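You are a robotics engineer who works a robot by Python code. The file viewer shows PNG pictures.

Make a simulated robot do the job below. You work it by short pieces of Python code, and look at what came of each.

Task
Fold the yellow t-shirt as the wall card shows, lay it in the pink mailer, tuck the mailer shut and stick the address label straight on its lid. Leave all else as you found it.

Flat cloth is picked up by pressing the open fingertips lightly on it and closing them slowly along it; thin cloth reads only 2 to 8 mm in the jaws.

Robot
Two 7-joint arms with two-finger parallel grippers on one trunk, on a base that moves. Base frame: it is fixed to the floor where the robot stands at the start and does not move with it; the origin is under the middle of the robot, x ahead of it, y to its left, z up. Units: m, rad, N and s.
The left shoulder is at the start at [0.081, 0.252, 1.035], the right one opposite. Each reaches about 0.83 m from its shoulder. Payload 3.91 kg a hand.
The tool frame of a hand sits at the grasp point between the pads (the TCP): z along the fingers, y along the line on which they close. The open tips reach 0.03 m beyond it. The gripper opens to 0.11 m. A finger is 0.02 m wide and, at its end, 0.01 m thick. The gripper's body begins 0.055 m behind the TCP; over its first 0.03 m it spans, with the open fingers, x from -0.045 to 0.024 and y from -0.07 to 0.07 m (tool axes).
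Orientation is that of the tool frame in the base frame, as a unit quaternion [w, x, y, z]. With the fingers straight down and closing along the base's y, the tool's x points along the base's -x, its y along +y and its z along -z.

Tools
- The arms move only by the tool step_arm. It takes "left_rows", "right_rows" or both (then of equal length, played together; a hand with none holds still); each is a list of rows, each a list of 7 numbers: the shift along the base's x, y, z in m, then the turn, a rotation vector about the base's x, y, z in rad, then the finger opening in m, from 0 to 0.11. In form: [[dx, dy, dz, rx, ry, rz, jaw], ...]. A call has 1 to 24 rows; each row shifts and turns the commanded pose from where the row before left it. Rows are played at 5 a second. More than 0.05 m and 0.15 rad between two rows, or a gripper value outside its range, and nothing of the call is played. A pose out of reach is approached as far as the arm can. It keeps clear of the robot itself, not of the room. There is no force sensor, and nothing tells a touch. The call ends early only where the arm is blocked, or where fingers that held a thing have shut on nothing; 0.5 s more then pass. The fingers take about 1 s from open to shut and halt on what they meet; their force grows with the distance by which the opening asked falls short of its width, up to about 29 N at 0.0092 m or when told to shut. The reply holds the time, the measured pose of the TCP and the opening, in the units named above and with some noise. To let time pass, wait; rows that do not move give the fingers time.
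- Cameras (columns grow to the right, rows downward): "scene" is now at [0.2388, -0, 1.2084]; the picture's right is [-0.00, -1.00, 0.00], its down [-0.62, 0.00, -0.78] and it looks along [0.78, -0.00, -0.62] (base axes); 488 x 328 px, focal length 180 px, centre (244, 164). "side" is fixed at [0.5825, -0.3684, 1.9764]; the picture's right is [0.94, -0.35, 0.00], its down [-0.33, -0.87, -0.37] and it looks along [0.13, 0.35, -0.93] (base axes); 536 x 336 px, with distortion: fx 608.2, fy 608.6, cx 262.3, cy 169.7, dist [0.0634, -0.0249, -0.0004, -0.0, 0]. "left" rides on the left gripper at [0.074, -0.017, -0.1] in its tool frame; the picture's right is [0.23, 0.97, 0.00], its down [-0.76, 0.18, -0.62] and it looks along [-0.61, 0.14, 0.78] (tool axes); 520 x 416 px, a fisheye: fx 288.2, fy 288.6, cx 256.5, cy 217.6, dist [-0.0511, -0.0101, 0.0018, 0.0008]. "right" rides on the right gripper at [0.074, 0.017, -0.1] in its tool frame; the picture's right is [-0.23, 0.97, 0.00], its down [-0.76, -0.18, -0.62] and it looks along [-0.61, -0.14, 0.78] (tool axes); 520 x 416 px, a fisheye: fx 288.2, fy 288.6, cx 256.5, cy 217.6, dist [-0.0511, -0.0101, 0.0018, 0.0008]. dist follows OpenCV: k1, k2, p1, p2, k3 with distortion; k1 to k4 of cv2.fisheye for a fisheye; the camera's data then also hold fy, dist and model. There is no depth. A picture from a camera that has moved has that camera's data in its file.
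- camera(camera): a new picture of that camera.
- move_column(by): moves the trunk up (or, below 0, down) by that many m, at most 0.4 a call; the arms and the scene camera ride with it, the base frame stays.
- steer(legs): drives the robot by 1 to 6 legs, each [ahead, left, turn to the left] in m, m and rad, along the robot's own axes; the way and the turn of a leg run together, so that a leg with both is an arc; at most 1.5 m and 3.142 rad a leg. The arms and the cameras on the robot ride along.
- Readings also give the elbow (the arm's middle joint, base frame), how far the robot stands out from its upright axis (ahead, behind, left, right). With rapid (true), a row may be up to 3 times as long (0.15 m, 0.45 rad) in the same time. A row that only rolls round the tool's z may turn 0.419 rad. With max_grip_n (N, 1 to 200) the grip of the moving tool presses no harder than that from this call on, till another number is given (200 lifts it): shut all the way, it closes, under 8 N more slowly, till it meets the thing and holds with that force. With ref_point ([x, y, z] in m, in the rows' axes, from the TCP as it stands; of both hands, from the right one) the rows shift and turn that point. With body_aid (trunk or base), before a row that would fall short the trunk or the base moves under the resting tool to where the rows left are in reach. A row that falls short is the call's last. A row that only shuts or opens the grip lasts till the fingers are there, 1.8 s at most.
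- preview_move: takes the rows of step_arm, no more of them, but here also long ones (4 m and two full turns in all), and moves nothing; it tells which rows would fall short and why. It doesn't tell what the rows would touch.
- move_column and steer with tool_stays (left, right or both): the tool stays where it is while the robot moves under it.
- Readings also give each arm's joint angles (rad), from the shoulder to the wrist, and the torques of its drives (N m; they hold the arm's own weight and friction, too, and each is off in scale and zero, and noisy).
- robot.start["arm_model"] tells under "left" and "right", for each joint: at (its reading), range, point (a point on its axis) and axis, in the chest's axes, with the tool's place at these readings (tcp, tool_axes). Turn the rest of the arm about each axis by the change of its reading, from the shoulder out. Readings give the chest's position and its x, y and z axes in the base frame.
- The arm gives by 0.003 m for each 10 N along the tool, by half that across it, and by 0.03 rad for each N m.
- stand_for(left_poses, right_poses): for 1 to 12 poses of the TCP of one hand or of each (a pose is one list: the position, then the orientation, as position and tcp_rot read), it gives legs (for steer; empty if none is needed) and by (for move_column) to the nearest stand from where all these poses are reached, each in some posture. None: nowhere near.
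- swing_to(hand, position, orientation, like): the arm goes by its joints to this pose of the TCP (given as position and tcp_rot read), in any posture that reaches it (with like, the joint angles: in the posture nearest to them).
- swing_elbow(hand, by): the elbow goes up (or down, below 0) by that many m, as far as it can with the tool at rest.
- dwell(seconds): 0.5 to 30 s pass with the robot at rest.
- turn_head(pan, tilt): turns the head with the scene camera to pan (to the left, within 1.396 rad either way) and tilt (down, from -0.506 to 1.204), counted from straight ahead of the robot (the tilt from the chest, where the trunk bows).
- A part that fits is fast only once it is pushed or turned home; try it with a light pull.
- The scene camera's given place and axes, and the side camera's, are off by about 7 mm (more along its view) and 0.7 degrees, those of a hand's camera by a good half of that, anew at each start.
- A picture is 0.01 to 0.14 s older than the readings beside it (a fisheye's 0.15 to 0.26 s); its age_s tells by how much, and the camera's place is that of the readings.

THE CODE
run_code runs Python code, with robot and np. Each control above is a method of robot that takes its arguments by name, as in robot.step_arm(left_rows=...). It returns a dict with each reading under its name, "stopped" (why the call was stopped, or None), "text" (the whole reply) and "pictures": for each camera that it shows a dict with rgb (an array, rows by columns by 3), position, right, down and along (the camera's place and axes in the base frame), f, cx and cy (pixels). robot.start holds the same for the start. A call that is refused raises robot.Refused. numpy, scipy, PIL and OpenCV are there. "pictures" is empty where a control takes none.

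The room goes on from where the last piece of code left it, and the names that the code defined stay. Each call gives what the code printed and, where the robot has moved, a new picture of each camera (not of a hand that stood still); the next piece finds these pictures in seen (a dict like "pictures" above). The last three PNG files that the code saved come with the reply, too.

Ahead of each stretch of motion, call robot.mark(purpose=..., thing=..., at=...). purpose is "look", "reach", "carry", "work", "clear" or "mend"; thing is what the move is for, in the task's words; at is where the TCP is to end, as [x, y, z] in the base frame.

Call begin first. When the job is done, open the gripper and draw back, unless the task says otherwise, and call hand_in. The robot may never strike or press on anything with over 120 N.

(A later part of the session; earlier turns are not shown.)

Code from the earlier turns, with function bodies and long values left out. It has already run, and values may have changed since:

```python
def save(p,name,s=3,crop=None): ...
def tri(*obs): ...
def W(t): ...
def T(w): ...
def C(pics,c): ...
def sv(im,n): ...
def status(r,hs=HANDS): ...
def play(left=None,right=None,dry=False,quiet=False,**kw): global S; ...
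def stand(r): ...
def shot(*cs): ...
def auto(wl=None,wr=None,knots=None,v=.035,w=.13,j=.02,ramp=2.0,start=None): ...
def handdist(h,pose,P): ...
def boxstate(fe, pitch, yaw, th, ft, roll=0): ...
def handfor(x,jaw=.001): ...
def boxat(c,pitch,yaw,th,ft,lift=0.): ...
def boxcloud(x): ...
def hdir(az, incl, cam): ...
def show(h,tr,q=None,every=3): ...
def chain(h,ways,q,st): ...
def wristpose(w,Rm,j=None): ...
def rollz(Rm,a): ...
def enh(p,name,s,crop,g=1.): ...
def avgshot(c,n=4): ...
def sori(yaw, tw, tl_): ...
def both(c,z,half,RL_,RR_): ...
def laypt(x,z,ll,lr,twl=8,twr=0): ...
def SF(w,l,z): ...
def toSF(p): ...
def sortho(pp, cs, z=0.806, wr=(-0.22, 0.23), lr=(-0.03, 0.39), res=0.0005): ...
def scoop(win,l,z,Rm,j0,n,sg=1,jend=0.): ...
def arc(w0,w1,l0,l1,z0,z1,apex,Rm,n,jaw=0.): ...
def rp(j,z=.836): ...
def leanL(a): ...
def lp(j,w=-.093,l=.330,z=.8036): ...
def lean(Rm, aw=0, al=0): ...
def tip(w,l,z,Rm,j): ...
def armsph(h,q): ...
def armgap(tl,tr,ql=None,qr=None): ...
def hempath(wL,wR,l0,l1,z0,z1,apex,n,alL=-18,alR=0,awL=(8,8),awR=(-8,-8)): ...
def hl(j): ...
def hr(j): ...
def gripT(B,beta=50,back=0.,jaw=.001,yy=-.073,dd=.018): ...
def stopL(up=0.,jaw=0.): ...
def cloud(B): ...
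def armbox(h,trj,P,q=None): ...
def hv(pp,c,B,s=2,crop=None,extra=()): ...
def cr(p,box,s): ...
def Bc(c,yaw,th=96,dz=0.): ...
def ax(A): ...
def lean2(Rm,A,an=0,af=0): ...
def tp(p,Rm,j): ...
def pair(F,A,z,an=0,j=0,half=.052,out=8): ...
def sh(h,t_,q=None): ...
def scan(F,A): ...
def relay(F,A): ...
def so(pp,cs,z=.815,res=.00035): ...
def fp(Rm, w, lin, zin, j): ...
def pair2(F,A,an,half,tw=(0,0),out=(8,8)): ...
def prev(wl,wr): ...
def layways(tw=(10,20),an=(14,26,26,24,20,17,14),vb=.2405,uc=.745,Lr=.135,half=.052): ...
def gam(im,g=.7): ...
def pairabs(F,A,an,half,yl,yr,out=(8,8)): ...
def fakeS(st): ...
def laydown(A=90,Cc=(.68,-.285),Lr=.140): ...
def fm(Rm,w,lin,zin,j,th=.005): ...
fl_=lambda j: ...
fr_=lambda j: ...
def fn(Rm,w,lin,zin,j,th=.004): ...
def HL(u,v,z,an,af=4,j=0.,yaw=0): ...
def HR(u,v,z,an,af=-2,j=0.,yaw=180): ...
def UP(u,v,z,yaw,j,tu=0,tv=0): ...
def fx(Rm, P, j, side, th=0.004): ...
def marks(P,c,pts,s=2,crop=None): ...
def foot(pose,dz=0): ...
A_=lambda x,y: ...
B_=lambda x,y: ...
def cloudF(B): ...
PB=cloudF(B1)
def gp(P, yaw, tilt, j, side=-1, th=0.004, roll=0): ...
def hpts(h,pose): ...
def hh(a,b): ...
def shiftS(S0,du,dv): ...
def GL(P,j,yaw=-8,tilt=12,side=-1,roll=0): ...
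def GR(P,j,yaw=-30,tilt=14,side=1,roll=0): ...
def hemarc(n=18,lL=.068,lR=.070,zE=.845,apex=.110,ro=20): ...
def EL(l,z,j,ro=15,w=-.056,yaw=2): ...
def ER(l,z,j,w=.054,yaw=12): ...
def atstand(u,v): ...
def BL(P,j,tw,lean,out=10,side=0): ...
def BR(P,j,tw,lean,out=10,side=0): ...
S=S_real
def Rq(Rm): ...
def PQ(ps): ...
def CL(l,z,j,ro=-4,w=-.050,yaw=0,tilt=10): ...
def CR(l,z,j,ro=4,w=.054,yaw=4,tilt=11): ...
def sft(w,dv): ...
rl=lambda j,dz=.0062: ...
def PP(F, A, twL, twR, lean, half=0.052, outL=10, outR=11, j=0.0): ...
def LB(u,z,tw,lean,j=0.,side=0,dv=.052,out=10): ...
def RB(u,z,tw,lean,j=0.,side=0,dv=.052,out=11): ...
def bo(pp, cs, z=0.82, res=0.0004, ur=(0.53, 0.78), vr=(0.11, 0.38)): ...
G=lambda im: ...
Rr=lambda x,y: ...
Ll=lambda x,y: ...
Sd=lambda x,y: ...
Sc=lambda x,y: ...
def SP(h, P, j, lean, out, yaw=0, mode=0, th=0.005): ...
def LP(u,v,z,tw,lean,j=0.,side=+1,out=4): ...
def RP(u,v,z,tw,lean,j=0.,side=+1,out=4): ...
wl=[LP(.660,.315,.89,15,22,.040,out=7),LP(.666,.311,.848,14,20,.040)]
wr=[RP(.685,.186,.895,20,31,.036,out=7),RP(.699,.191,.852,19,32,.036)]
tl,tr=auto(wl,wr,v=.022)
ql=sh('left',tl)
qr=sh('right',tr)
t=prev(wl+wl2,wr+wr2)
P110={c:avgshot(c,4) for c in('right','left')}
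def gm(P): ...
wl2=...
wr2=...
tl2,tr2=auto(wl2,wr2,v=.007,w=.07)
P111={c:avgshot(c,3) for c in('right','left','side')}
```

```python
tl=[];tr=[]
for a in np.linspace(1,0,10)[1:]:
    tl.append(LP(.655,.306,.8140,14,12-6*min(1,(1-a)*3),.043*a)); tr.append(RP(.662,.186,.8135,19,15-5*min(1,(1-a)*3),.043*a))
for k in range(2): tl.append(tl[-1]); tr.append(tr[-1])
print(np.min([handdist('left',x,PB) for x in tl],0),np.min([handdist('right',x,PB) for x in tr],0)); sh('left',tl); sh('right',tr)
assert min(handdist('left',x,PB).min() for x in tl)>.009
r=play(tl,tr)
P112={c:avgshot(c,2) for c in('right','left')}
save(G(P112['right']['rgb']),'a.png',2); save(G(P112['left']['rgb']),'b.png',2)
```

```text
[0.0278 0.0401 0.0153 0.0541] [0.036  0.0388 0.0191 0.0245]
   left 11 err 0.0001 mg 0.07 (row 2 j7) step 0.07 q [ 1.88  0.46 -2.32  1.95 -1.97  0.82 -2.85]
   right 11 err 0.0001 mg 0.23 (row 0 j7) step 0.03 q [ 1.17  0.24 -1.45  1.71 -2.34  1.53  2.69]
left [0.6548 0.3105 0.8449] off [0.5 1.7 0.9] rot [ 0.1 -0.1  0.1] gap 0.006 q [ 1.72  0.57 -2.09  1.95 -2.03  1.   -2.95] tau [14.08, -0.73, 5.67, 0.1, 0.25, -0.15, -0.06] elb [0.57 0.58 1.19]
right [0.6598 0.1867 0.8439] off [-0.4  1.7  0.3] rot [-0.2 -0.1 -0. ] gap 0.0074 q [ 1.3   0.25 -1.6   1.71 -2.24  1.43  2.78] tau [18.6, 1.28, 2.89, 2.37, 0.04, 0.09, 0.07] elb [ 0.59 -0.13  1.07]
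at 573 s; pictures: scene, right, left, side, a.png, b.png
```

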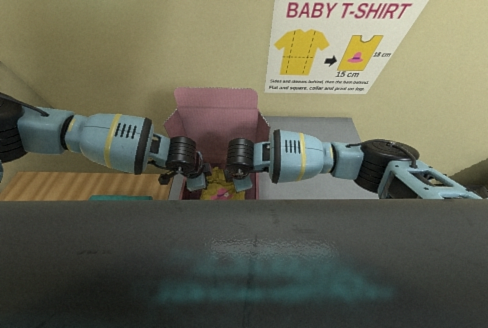

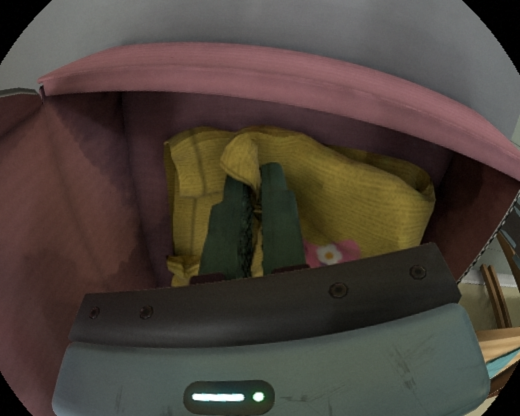

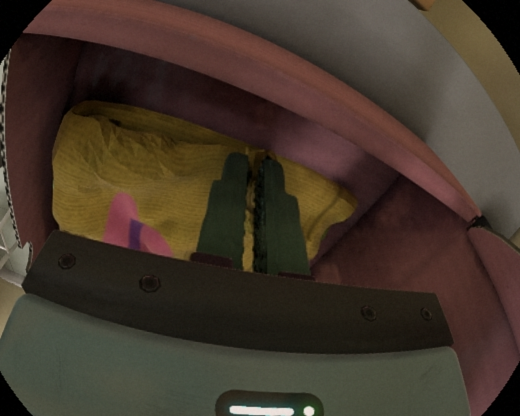

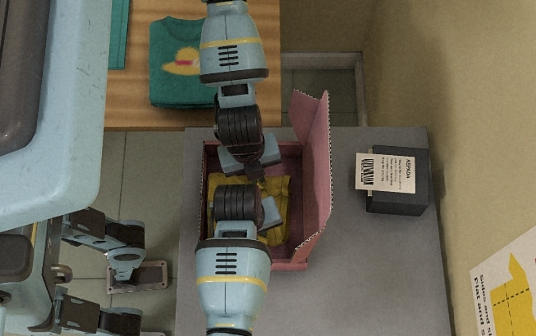

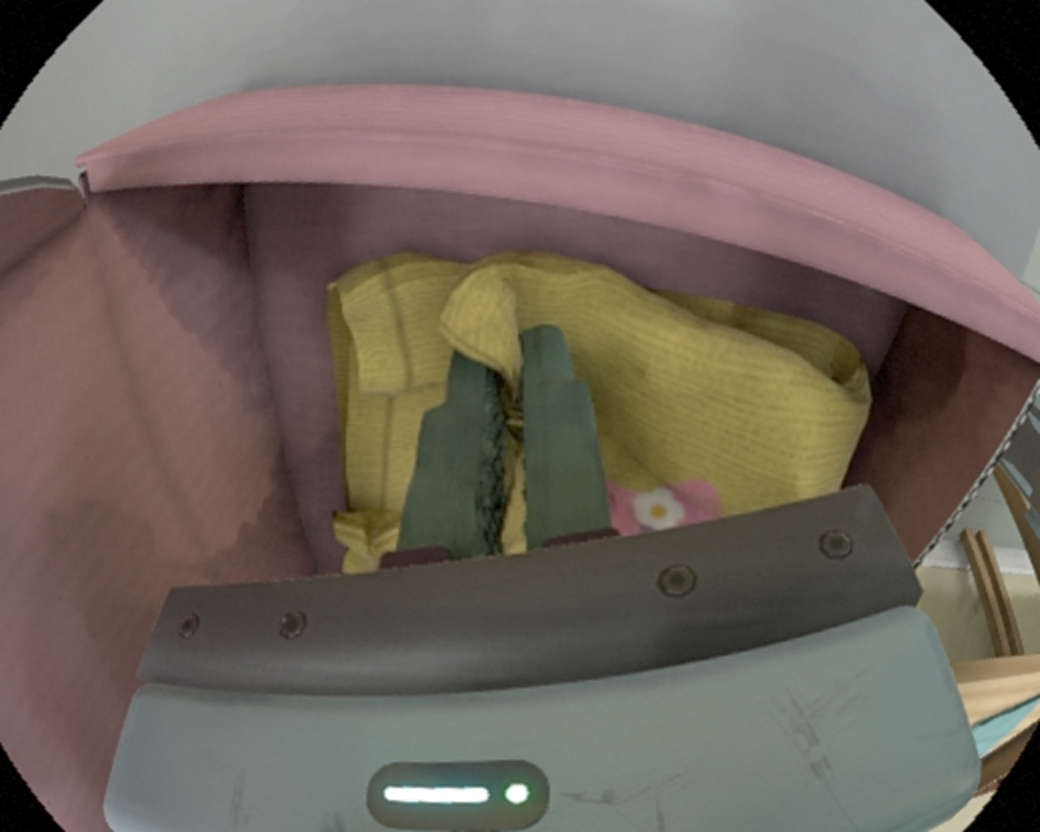

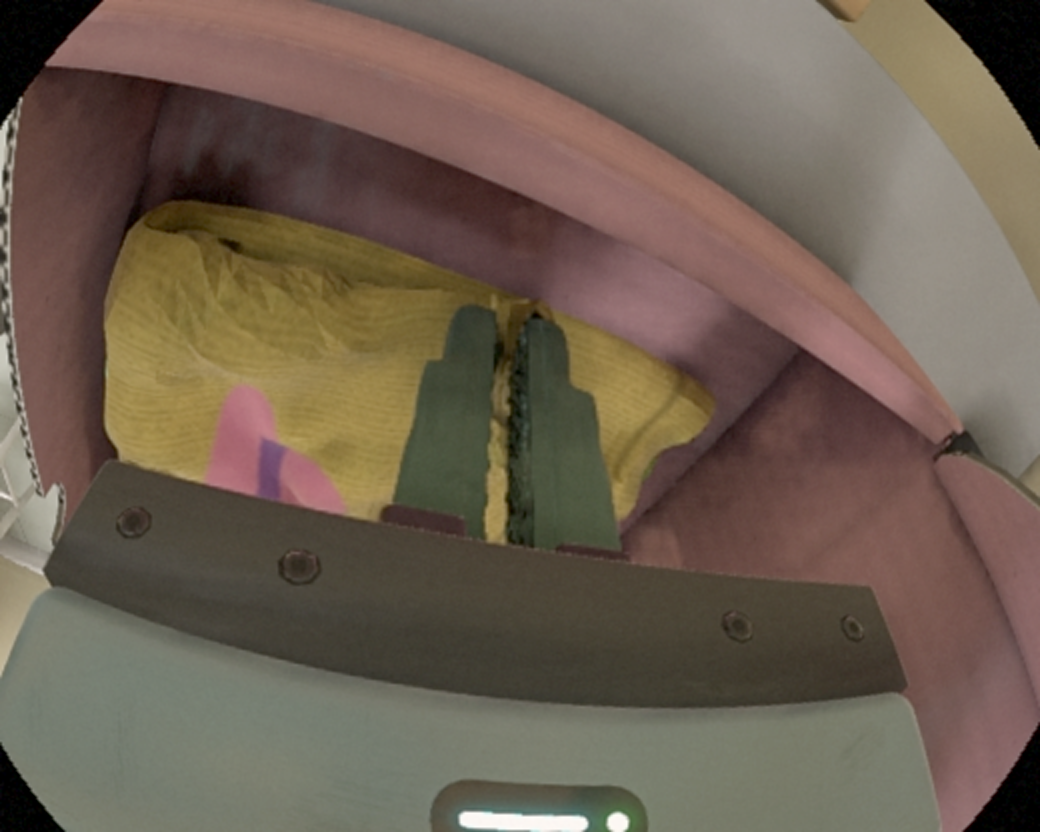

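```python
print(stand(S)); status(S)
wl=[LP(.660,.306,.840,14,12),LP(.678,.306,.866,13,20)]; wr=[RP(.666,.186,.840,19,15),RP(.682,.186,.866,20,22)]
tl,tr=auto(wl,wr,v=.010); sh('left',tl); sh('right',tr)
print(min(hh(x,y) for x,y in zip(tl,tr)),np.min([handdist('left',x,PB) for x in tl],0),np.min([handdist('right',x,PB) for x in tr],0))
t=prev(wl,wr); print(t); assert 'every row' in t
robot.mark(purpose='mend',thing='yellow t-shirt, hem fold',at=[float(x) for x in W([.70,.186,.875])])
play(tl,tr)
P113={c:avgshot(c,3) for c in('right','left','side')}
save(G(P113['right']['rgb']),'a.png',2); save(G(P113['left']['rgb']),'b.png',2); sv(bo(P113,['left','right'],z=.812),'c.png')
```

```text
(np.float64(0.26962863493763944), np.float64(0.16371697902681068), np.float64(1.9718798128396415))
left [0.6548 0.3105 0.8449] off [0.5 1.7 0.9] rot [ 0.1 -0.1  0.1] gap 0.006 q [ 1.72  0.57 -2.09  1.95 -2.03  1.   -2.95] tau [14.08, -0.73, 5.67, 0.1, 0.25, -0.15, -0.06] elb [0.57 0.58 1.19]
right [0.6598 0.1867 0.8439] off [-0.4  1.7  0.3] rot [-0.2 -0.1 -0. ] gap 0.0074 q [ 1.3   0.25 -1.6   1.71 -2.24  1.43  2.78] tau [18.6, 1.28, 2.89, 2.37, 0.04, 0.09, 0.07] elb [ 0.59 -0.13  1.07]
   left 8 err 0.0001 mg 0.09 (row 0 j7) step 0.06 q [ 1.92  0.54 -2.23  2.11 -2.28  0.99 -2.67]
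   right 8 err 0.0000 mg 0.23 (row 2 j7) step 0.04 q [ 1.19  0.25 -1.41  1.86 -2.51  1.64  2.72]
0.0245 [0.0361 0.0403 0.0252 0.0569] [0.0373 0.0434 0.0258 0.0362]
every row is in reach
left [0.6702 0.3101 0.8962] off [0.2 1.4 1.2] rot [-0.   0.2  0.2] gap 0.005 q [ 1.79  0.62 -2.07  2.12 -2.29  1.1  -2.78] tau [14.73, -0.99, 6.65, -0.07, -0.14, -0.15, -0.09] elb [0.56 0.6  1.21]
right [0.6739 0.1863 0.8949] off [-0.2  1.3 -0.2] rot [-0.1  0.2 -0.1] gap 0.0045 q [ 1.39  0.26 -1.61  1.86 -2.37  1.51  2.88] tau [20.58, 1.07, 4.03, 2.21, -0.43, -0.07, 0.05] elb [ 0.6  -0.13  1.09]
at 575 s; pictures: scene, right, left, side, a.png, b.png, c.png
```

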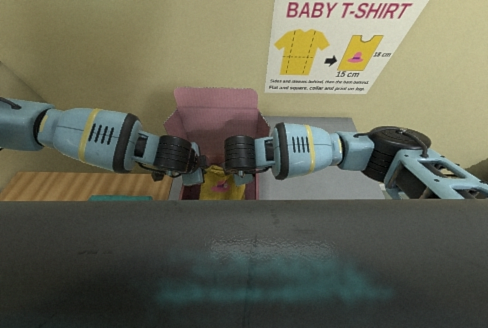

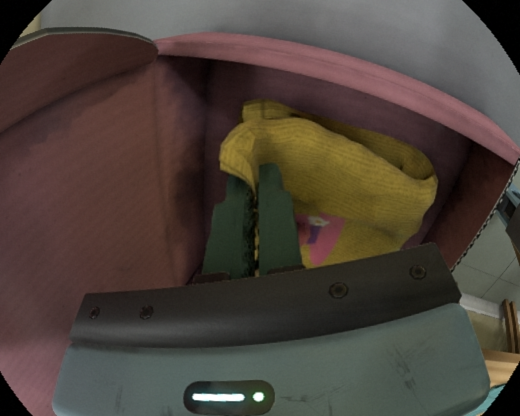

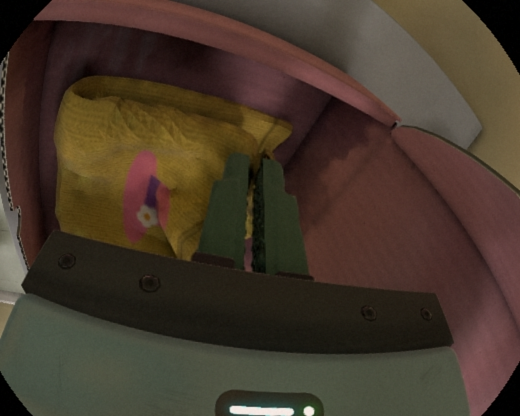

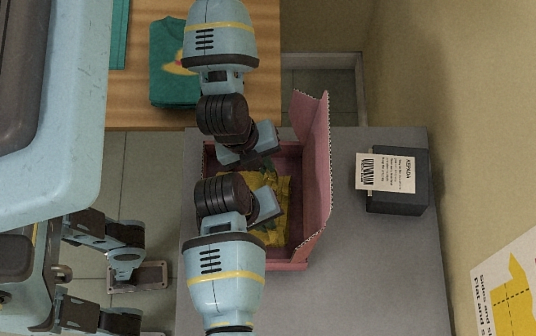

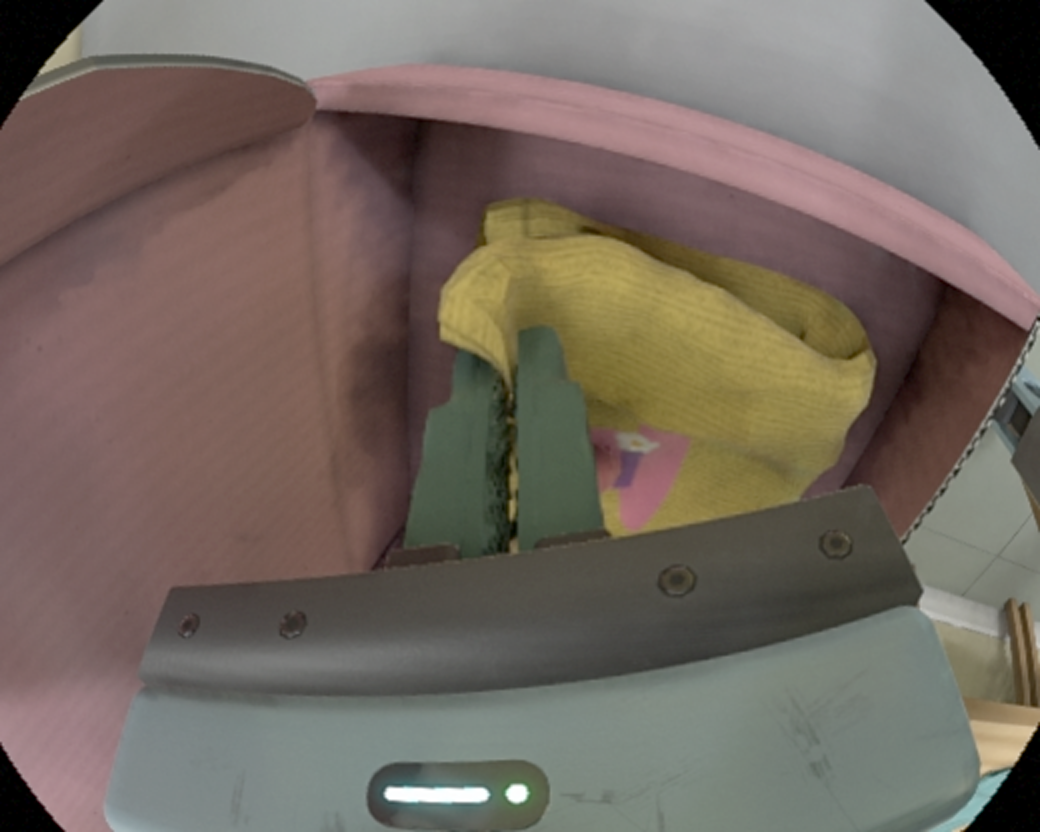

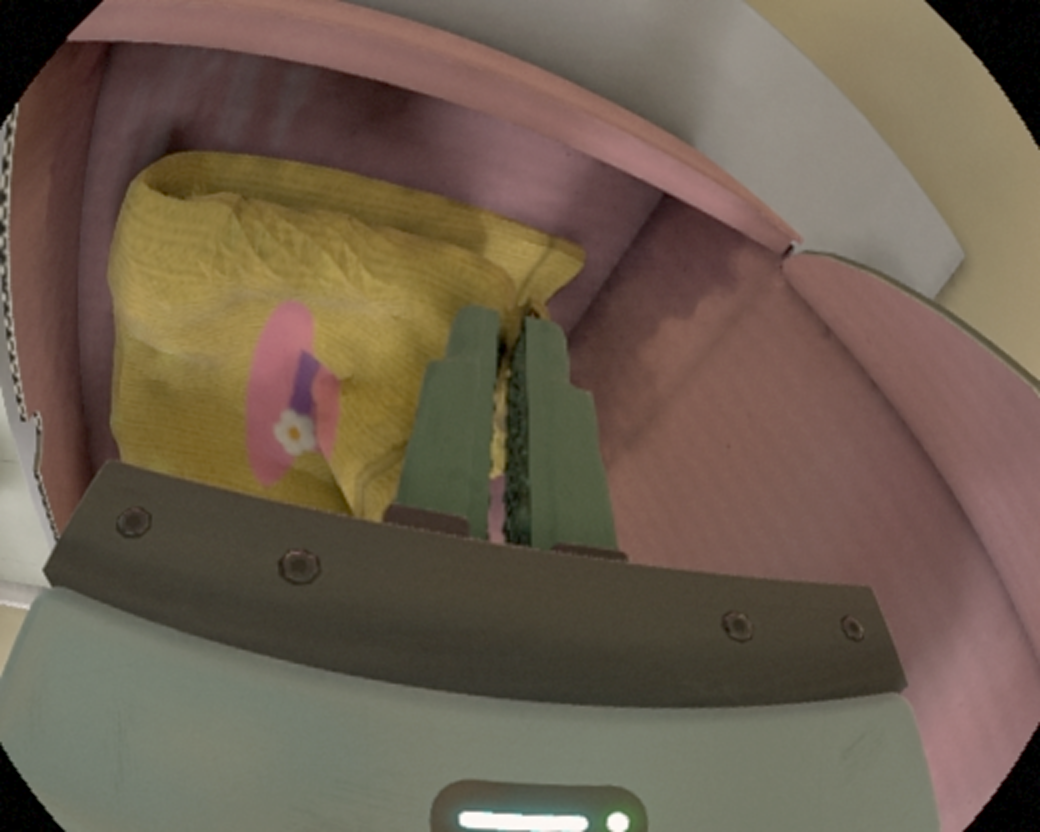

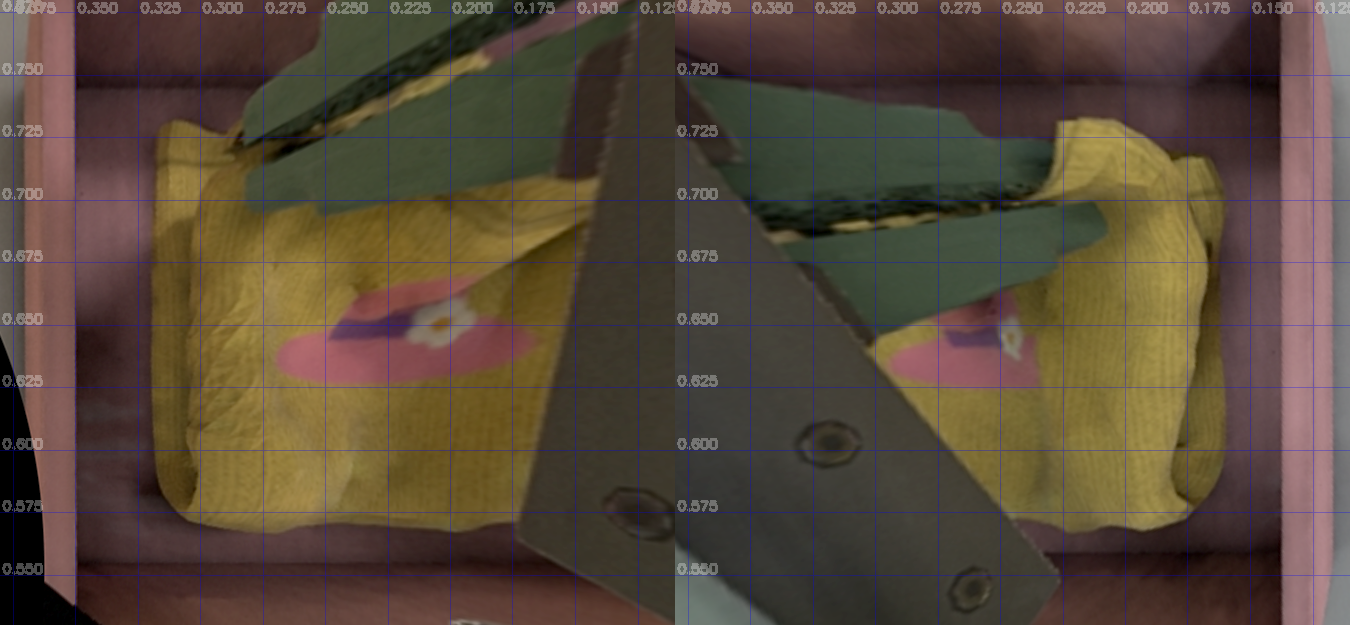

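```python
import inspect
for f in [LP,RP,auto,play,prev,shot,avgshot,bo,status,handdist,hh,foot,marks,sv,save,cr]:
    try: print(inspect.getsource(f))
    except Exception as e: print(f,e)
status()
```

```text
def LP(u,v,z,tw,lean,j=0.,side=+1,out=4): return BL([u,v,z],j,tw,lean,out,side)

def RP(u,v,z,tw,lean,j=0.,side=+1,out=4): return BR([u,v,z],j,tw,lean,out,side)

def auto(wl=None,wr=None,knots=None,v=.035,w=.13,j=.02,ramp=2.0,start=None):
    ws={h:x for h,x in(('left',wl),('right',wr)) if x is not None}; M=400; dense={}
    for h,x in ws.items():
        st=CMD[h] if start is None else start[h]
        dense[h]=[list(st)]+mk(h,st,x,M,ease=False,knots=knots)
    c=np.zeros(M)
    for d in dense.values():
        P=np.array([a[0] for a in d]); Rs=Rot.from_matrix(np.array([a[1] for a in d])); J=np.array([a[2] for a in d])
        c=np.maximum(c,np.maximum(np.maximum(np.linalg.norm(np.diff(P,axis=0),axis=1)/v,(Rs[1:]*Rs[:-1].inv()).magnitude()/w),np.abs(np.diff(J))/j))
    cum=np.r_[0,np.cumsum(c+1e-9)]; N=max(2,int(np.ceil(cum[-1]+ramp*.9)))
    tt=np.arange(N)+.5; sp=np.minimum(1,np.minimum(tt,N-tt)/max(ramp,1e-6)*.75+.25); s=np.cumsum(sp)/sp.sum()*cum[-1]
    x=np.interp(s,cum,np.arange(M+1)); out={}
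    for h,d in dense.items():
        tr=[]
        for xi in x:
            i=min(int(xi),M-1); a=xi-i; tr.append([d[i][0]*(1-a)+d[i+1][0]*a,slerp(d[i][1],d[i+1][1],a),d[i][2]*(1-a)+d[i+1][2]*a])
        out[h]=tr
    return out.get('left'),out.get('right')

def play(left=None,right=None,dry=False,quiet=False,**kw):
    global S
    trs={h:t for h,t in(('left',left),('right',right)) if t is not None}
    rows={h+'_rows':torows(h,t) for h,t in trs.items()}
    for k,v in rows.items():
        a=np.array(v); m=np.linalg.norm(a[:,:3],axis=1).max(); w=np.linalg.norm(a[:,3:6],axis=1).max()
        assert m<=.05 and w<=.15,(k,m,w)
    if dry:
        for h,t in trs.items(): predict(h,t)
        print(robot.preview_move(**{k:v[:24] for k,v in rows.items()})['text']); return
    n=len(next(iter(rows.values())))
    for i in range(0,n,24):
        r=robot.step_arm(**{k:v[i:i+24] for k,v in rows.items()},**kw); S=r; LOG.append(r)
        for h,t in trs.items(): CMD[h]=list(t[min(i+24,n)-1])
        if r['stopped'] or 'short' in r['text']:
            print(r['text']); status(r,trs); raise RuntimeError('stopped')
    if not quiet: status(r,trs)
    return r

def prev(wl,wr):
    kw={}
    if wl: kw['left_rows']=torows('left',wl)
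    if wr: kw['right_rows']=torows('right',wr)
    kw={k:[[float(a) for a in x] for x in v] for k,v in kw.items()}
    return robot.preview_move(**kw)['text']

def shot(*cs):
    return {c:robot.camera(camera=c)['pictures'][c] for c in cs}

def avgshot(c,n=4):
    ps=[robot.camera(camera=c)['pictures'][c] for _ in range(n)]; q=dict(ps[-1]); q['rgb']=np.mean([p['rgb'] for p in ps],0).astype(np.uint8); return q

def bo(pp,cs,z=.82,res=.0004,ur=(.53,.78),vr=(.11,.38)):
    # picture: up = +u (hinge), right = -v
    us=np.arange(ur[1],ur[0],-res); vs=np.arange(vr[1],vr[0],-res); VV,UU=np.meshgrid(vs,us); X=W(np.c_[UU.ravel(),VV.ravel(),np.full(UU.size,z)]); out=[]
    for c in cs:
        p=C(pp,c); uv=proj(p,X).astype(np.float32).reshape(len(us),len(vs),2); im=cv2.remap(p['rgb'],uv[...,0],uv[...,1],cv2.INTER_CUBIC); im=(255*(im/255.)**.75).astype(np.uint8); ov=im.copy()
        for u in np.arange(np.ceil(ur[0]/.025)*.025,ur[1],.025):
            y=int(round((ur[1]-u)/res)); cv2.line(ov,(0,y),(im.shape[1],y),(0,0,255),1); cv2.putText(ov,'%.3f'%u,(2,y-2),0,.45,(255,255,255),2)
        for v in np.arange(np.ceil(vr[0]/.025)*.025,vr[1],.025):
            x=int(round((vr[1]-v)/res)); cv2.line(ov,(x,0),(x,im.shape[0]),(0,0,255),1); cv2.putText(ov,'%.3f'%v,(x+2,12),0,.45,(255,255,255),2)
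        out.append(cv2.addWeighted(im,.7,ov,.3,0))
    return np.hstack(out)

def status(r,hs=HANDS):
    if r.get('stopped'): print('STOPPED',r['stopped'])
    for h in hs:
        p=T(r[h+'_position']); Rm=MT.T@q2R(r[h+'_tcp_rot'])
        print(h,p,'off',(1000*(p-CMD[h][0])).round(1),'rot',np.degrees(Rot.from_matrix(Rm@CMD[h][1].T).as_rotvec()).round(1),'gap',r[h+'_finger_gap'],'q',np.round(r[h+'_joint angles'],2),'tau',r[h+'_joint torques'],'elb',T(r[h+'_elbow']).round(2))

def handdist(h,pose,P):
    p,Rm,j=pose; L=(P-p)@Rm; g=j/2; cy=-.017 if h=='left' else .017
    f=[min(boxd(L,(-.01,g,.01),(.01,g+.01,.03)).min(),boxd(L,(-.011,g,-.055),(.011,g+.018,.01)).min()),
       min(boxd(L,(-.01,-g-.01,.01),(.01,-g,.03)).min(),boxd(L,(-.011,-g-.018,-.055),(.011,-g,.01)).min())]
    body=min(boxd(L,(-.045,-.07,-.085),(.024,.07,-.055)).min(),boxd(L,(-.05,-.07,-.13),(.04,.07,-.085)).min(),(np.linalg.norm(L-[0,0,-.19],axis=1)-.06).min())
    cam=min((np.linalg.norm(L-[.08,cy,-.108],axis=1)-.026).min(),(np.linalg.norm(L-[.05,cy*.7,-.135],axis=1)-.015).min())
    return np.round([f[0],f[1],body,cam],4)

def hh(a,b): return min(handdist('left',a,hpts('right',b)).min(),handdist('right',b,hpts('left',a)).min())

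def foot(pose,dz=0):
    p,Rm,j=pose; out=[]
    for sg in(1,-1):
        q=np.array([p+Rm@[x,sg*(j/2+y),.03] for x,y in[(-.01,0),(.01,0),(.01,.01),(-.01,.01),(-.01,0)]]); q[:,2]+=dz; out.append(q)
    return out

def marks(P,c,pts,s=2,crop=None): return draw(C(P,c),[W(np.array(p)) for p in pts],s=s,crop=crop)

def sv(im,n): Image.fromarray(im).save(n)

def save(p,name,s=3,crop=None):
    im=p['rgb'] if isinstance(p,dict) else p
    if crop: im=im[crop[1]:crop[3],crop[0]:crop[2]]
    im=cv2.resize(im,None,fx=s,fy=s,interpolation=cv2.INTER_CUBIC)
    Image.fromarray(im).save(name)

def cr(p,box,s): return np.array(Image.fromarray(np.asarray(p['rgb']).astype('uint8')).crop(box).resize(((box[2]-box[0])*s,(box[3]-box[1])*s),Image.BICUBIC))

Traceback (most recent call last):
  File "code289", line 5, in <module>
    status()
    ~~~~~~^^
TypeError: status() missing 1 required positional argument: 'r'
at 575 s; pictures: none, as the robot has not moved
```

```python
status(S)
P114={c:avgshot(c) for c in ('scene','side','left','right')}
sv(np.hstack([G(P114['left']['rgb']),G(P114['right']['rgb'])]) if False else np.hstack([cr(P114['left'],(0,0,520,416),2),cr(P114['right'],(0,0,520,416),2)]),'a.png')
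sv(bo(P114,['side','scene'],z=.82),'b.png')
save(P114['side'],'c.png',s=3)
```

```text
left [0.6702 0.3101 0.8962] off [0.2 1.4 1.2] rot [-0.   0.2  0.2] gap 0.005 q [ 1.79  0.62 -2.07  2.12 -2.29  1.1  -2.78] tau [14.73, -0.99, 6.65, -0.07, -0.14, -0.15, -0.09] elb [0.56 0.6  1.21]
right [0.6739 0.1863 0.8949] off [-0.2  1.3 -0.2] rot [-0.1  0.2 -0.1] gap 0.0045 q [ 1.39  0.26 -1.61  1.86 -2.37  1.51  2.88] tau [20.58, 1.07, 4.03, 2.21, -0.43, -0.07, 0.05] elb [ 0.6  -0.13  1.09]
at 575 s; pictures: b.png, c.png
```

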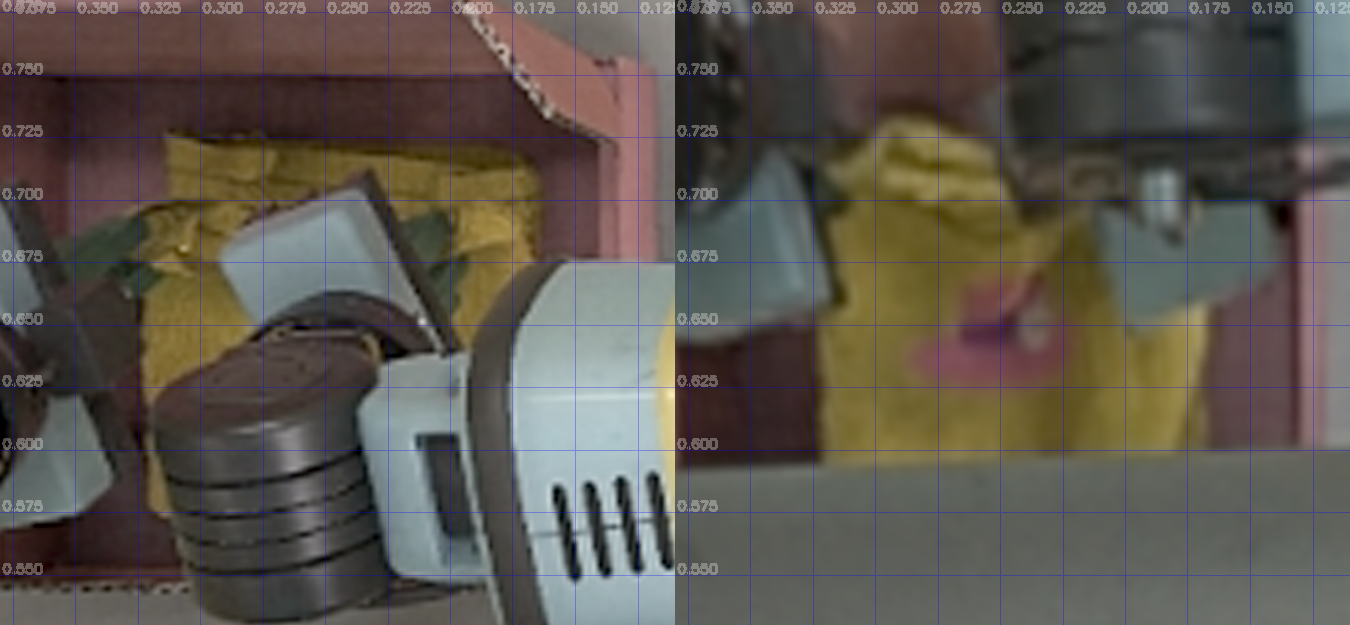

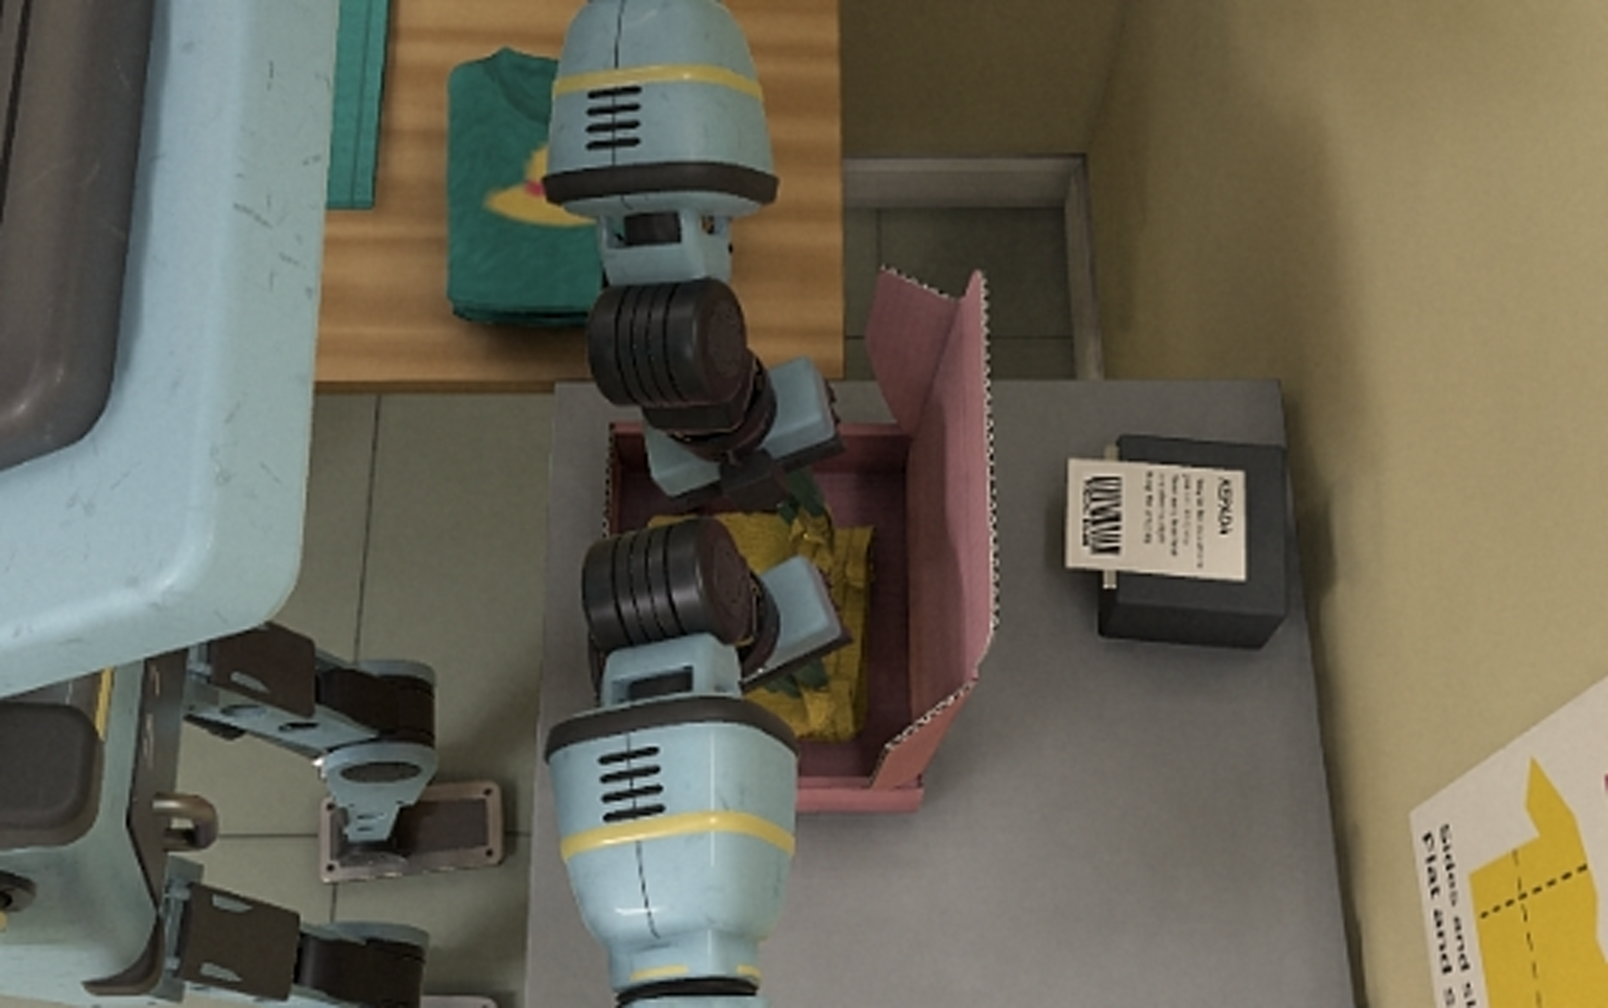

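```python
sv(np.hstack([cr(P114['left'],(60,60,460,416),2),cr(P114['right'],(60,60,460,416),2)]),'a.png')
save(P114['scene'],'c.png',s=3)
for (u,z,lean) in [(.70,.858,27),(.715,.848,34),(.715,.848,28),(.72,.845,34),(.725,.845,34)]:
    a=LP(u,.306,z,13,lean); b=RP(u+.002,.186,z,20,lean)
    print(u,z,lean,handdist('left',a,PB),handdist('right',b,PB),hh(a,b))
```

```text
0.7 0.858 27 [0.0376 0.0437 0.0277 0.0724] [0.0398 0.0344 0.0251 0.0349] 0.025
0.715 0.848 34 [0.0246 0.034  0.0271 0.0513] [0.0303 0.0218 0.0231 0.0335] 0.025
0.715 0.848 28 [0.0242 0.0335 0.0152 0.0611] [0.0299 0.0217 0.0114 0.0212] 0.025
0.72 0.845 34 [0.0211 0.0285 0.0221 0.0484] [0.0248 0.0188 0.0181 0.0282] 0.025
0.725 0.845 34 [0.0169 0.0236 0.0172 0.0484] [0.0199 0.0147 0.0131 0.0233] 0.025
at 575 s; pictures: a.png, c.png
```

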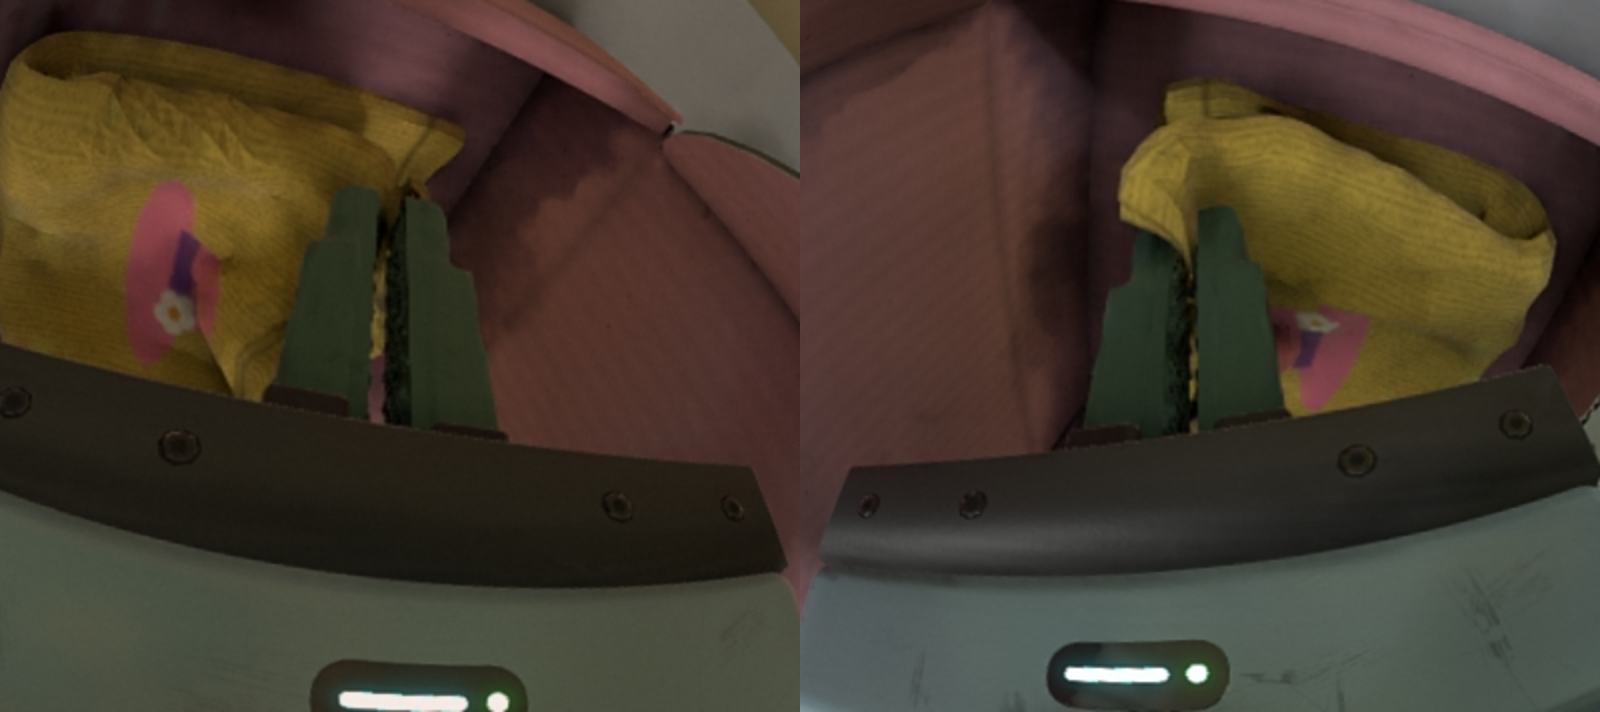

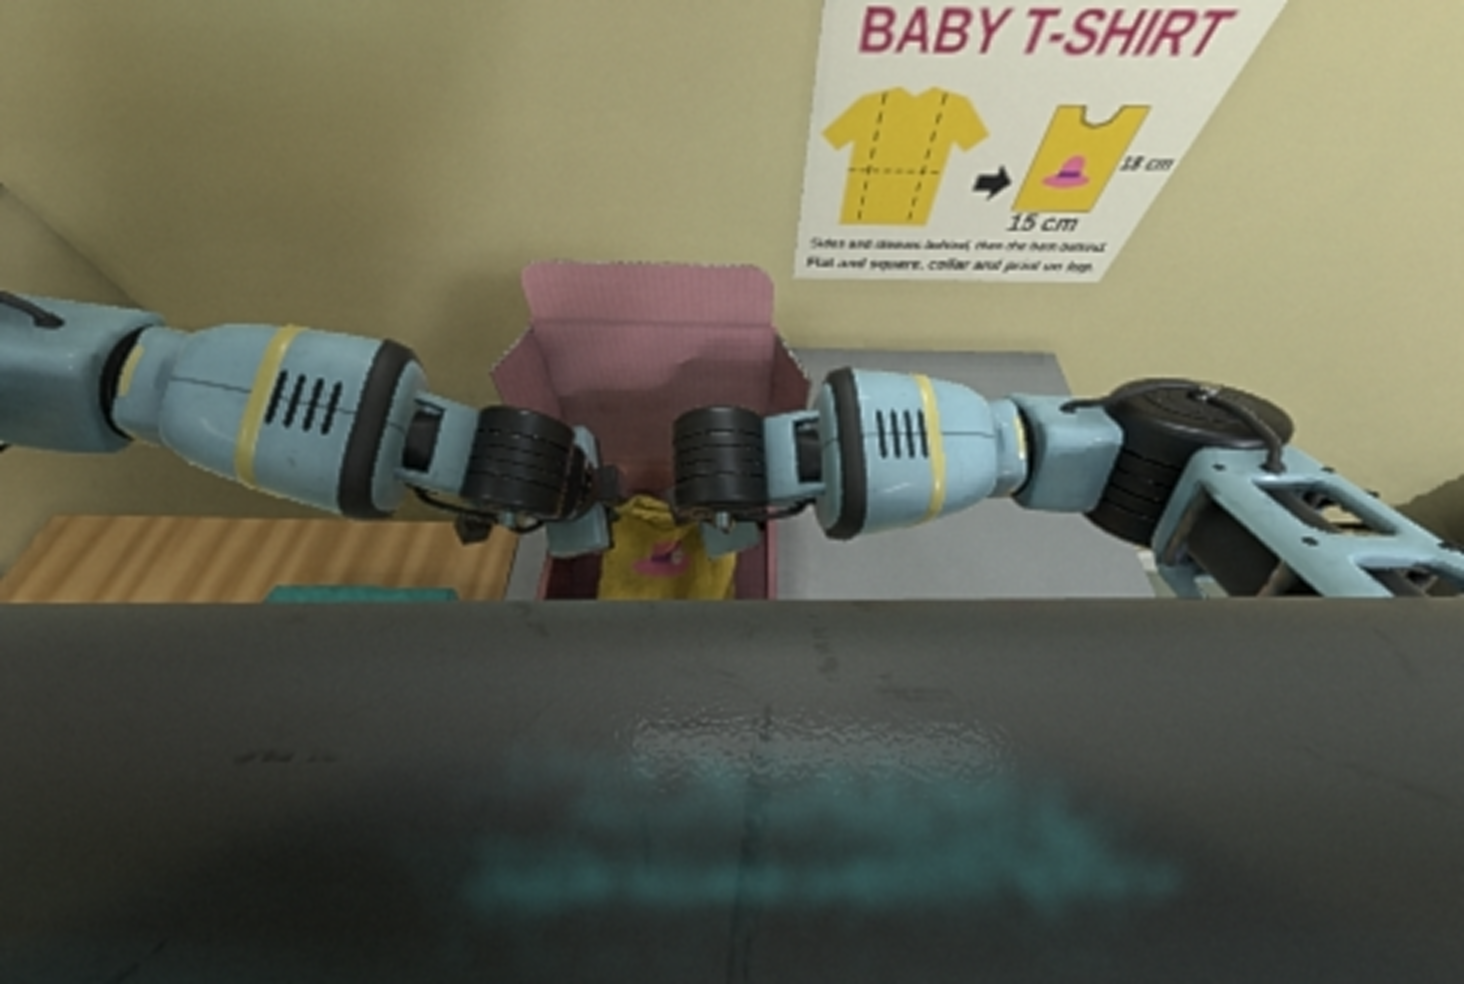

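```python
wl=[LP(.697,.306,.858,13,27),LP(.712,.306,.848,13,32)]; wr=[RP(.700,.186,.858,20,27),RP(.715,.186,.848,21,32)]
print(prev(wl,wr))
tl,tr=auto(wl,wr,v=.008,w=.06); print(len(tl))
print(min(handdist('left',a,PB).min() for a in tl),min(handdist('right',a,PB).min() for a in tr),min(hh(a,b) for a,b in zip(tl,tr)))
```

```text
every row is in reach
7
0.0263 0.0211 0.0241
at 575 s; pictures: scene, side
```

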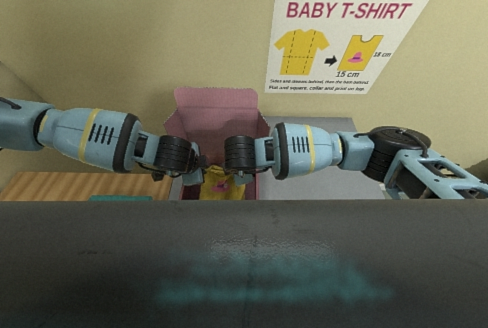

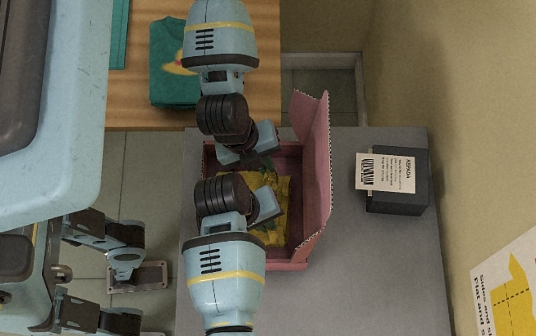

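```python
robot.mark(purpose='mend',thing='yellow t-shirt, hem fold',at=[float(x) for x in W(wl[-1][0])])
play(tl,tr)
P115={c:avgshot(c) for c in ('scene','side','left','right')}
sv(np.hstack([cr(P115['left'],(20,60,420,416),2),cr(P115['right'],(100,60,500,416),2)]),'a.png')
sv(bo(P115,['side','scene'],z=.82),'b.png')
```

```text
left [0.6982 0.3094 0.8753] off [-0.   0.7  0.6] rot [0.1 0.2 0.2] gap 0.005 q [ 1.7   0.6  -2.09  2.07 -2.62  1.12 -2.66] tau [14.47, -0.78, 6.75, -0.01, -0.27, -0.08, -0.12] elb [0.56 0.59 1.18]
right [0.7011 0.1859 0.8745] off [-1.   0.8 -0.8] rot [-0.2 -0.1 -0.1] gap 0.0045 q [ 1.37  0.25 -1.69  1.81 -2.59  1.46  2.9 ] tau [20.95, 1.78, 3.93, 2.55, -0.59, -0.04, 0.09] elb [ 0.6  -0.13  1.08]
at 577 s; pictures: scene, right, left, side, a.png, b.png
```

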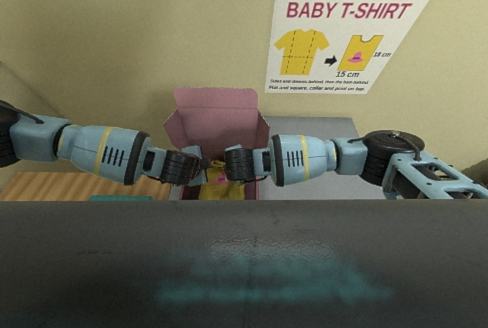

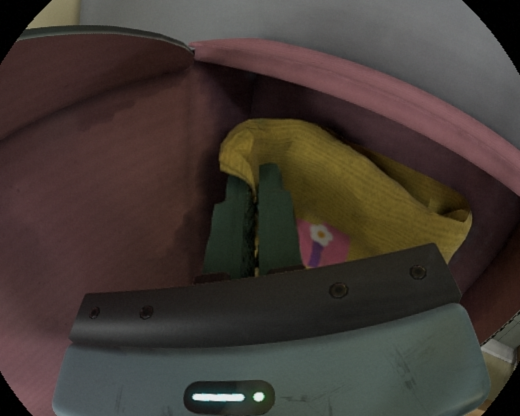

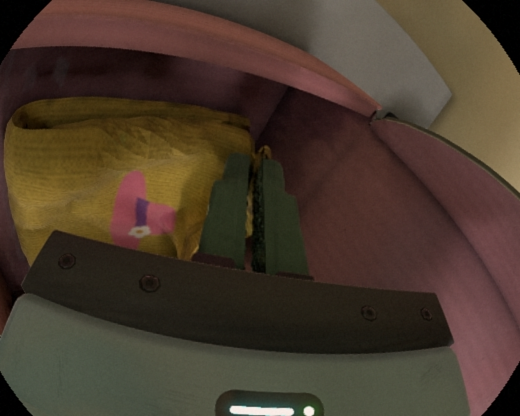

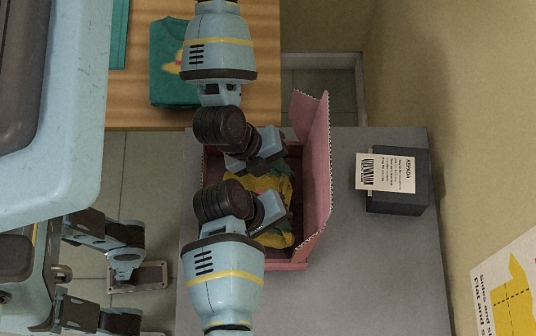

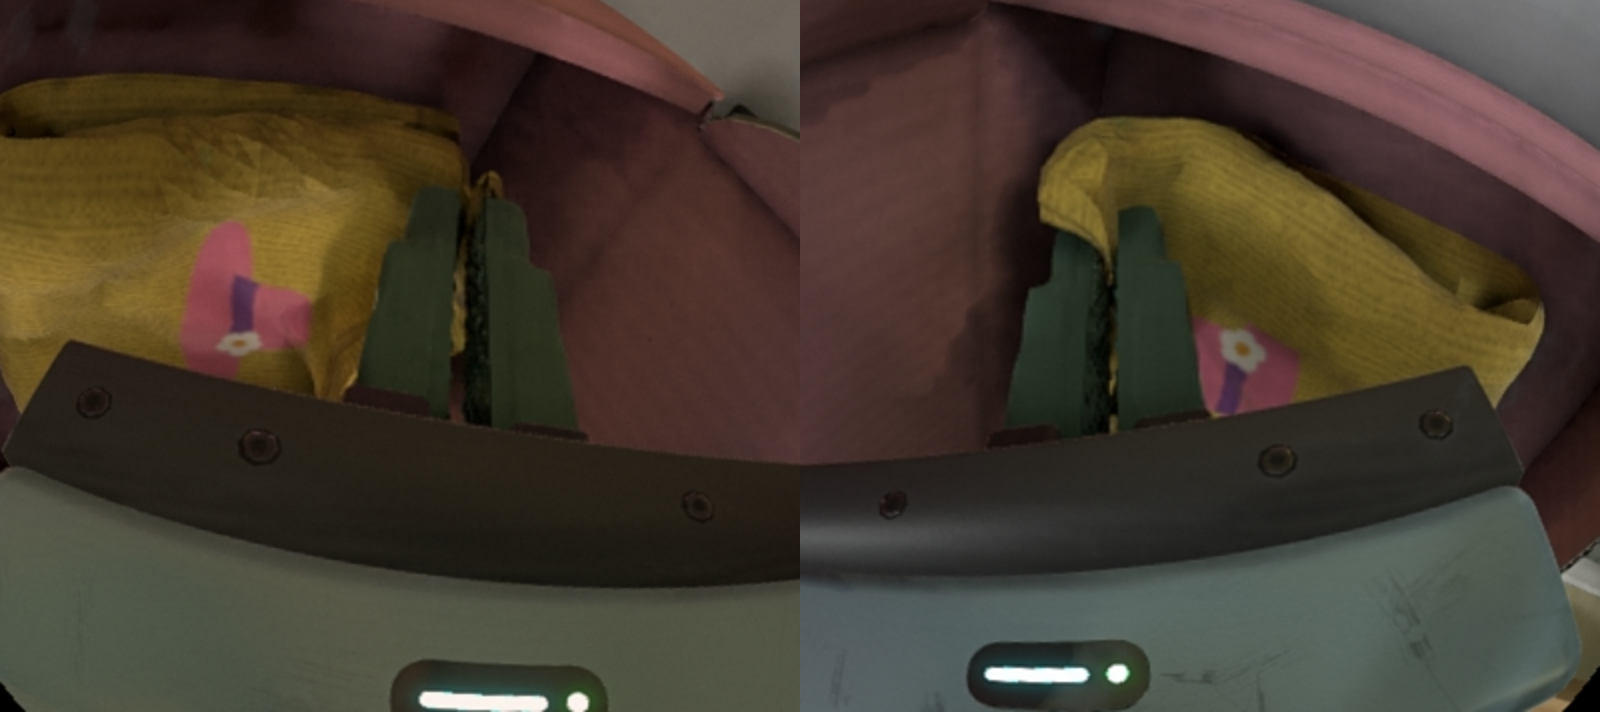

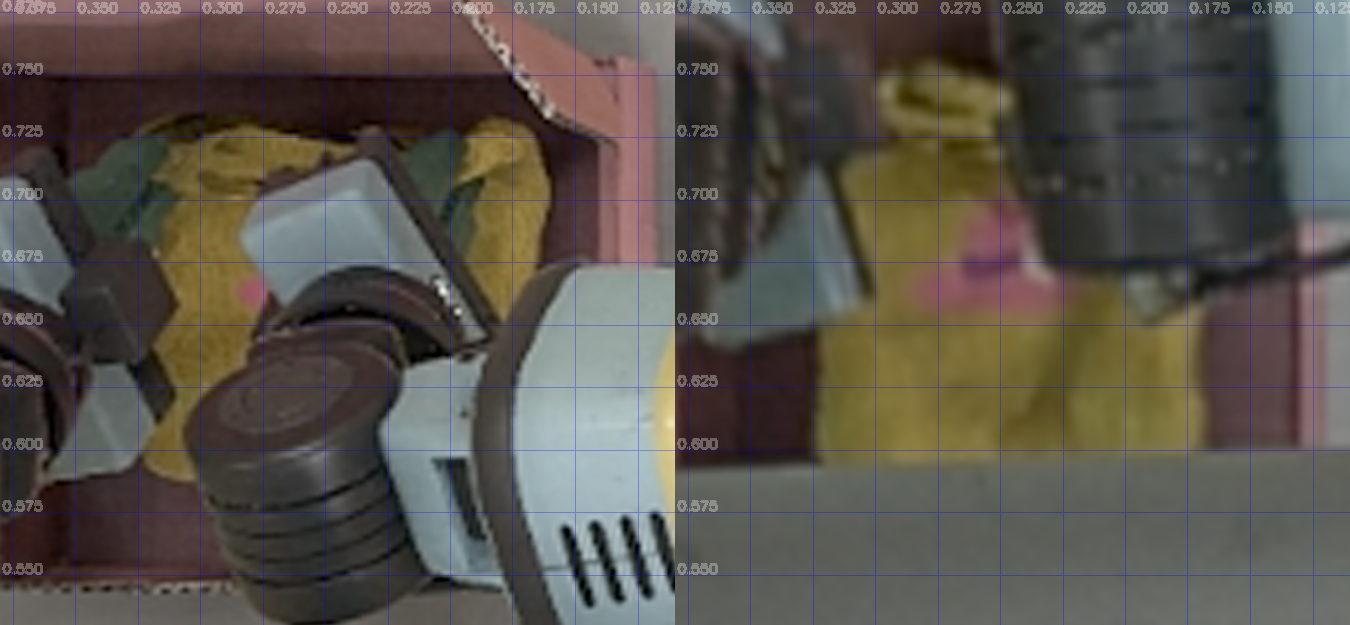

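```python
pl,pr_=C(P115,'left'),C(P115,'right')
X,e=tri((pl,np.array([20+239/2,60+343/2])),(pr_,np.array([100+(1243-800)/2,60+348/2]))); print('flower',T(X),e)
sv(bo(P115,['left','right'],z=.815),'a.png')
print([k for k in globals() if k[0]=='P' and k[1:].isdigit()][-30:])
sv(np.hstack([bo(globals()[k],['side'],z=.812,res=.0006) for k in ('P106','P108','P110') if k in globals() and 'side' in globals()[k]]),'b.png')
```

```text
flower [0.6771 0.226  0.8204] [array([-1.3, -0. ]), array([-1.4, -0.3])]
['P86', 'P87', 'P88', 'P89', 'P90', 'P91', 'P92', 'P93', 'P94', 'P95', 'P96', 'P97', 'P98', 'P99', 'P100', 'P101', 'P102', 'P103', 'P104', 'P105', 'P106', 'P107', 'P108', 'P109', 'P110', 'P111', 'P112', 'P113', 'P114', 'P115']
at 577 s; pictures: a.png, b.png
```

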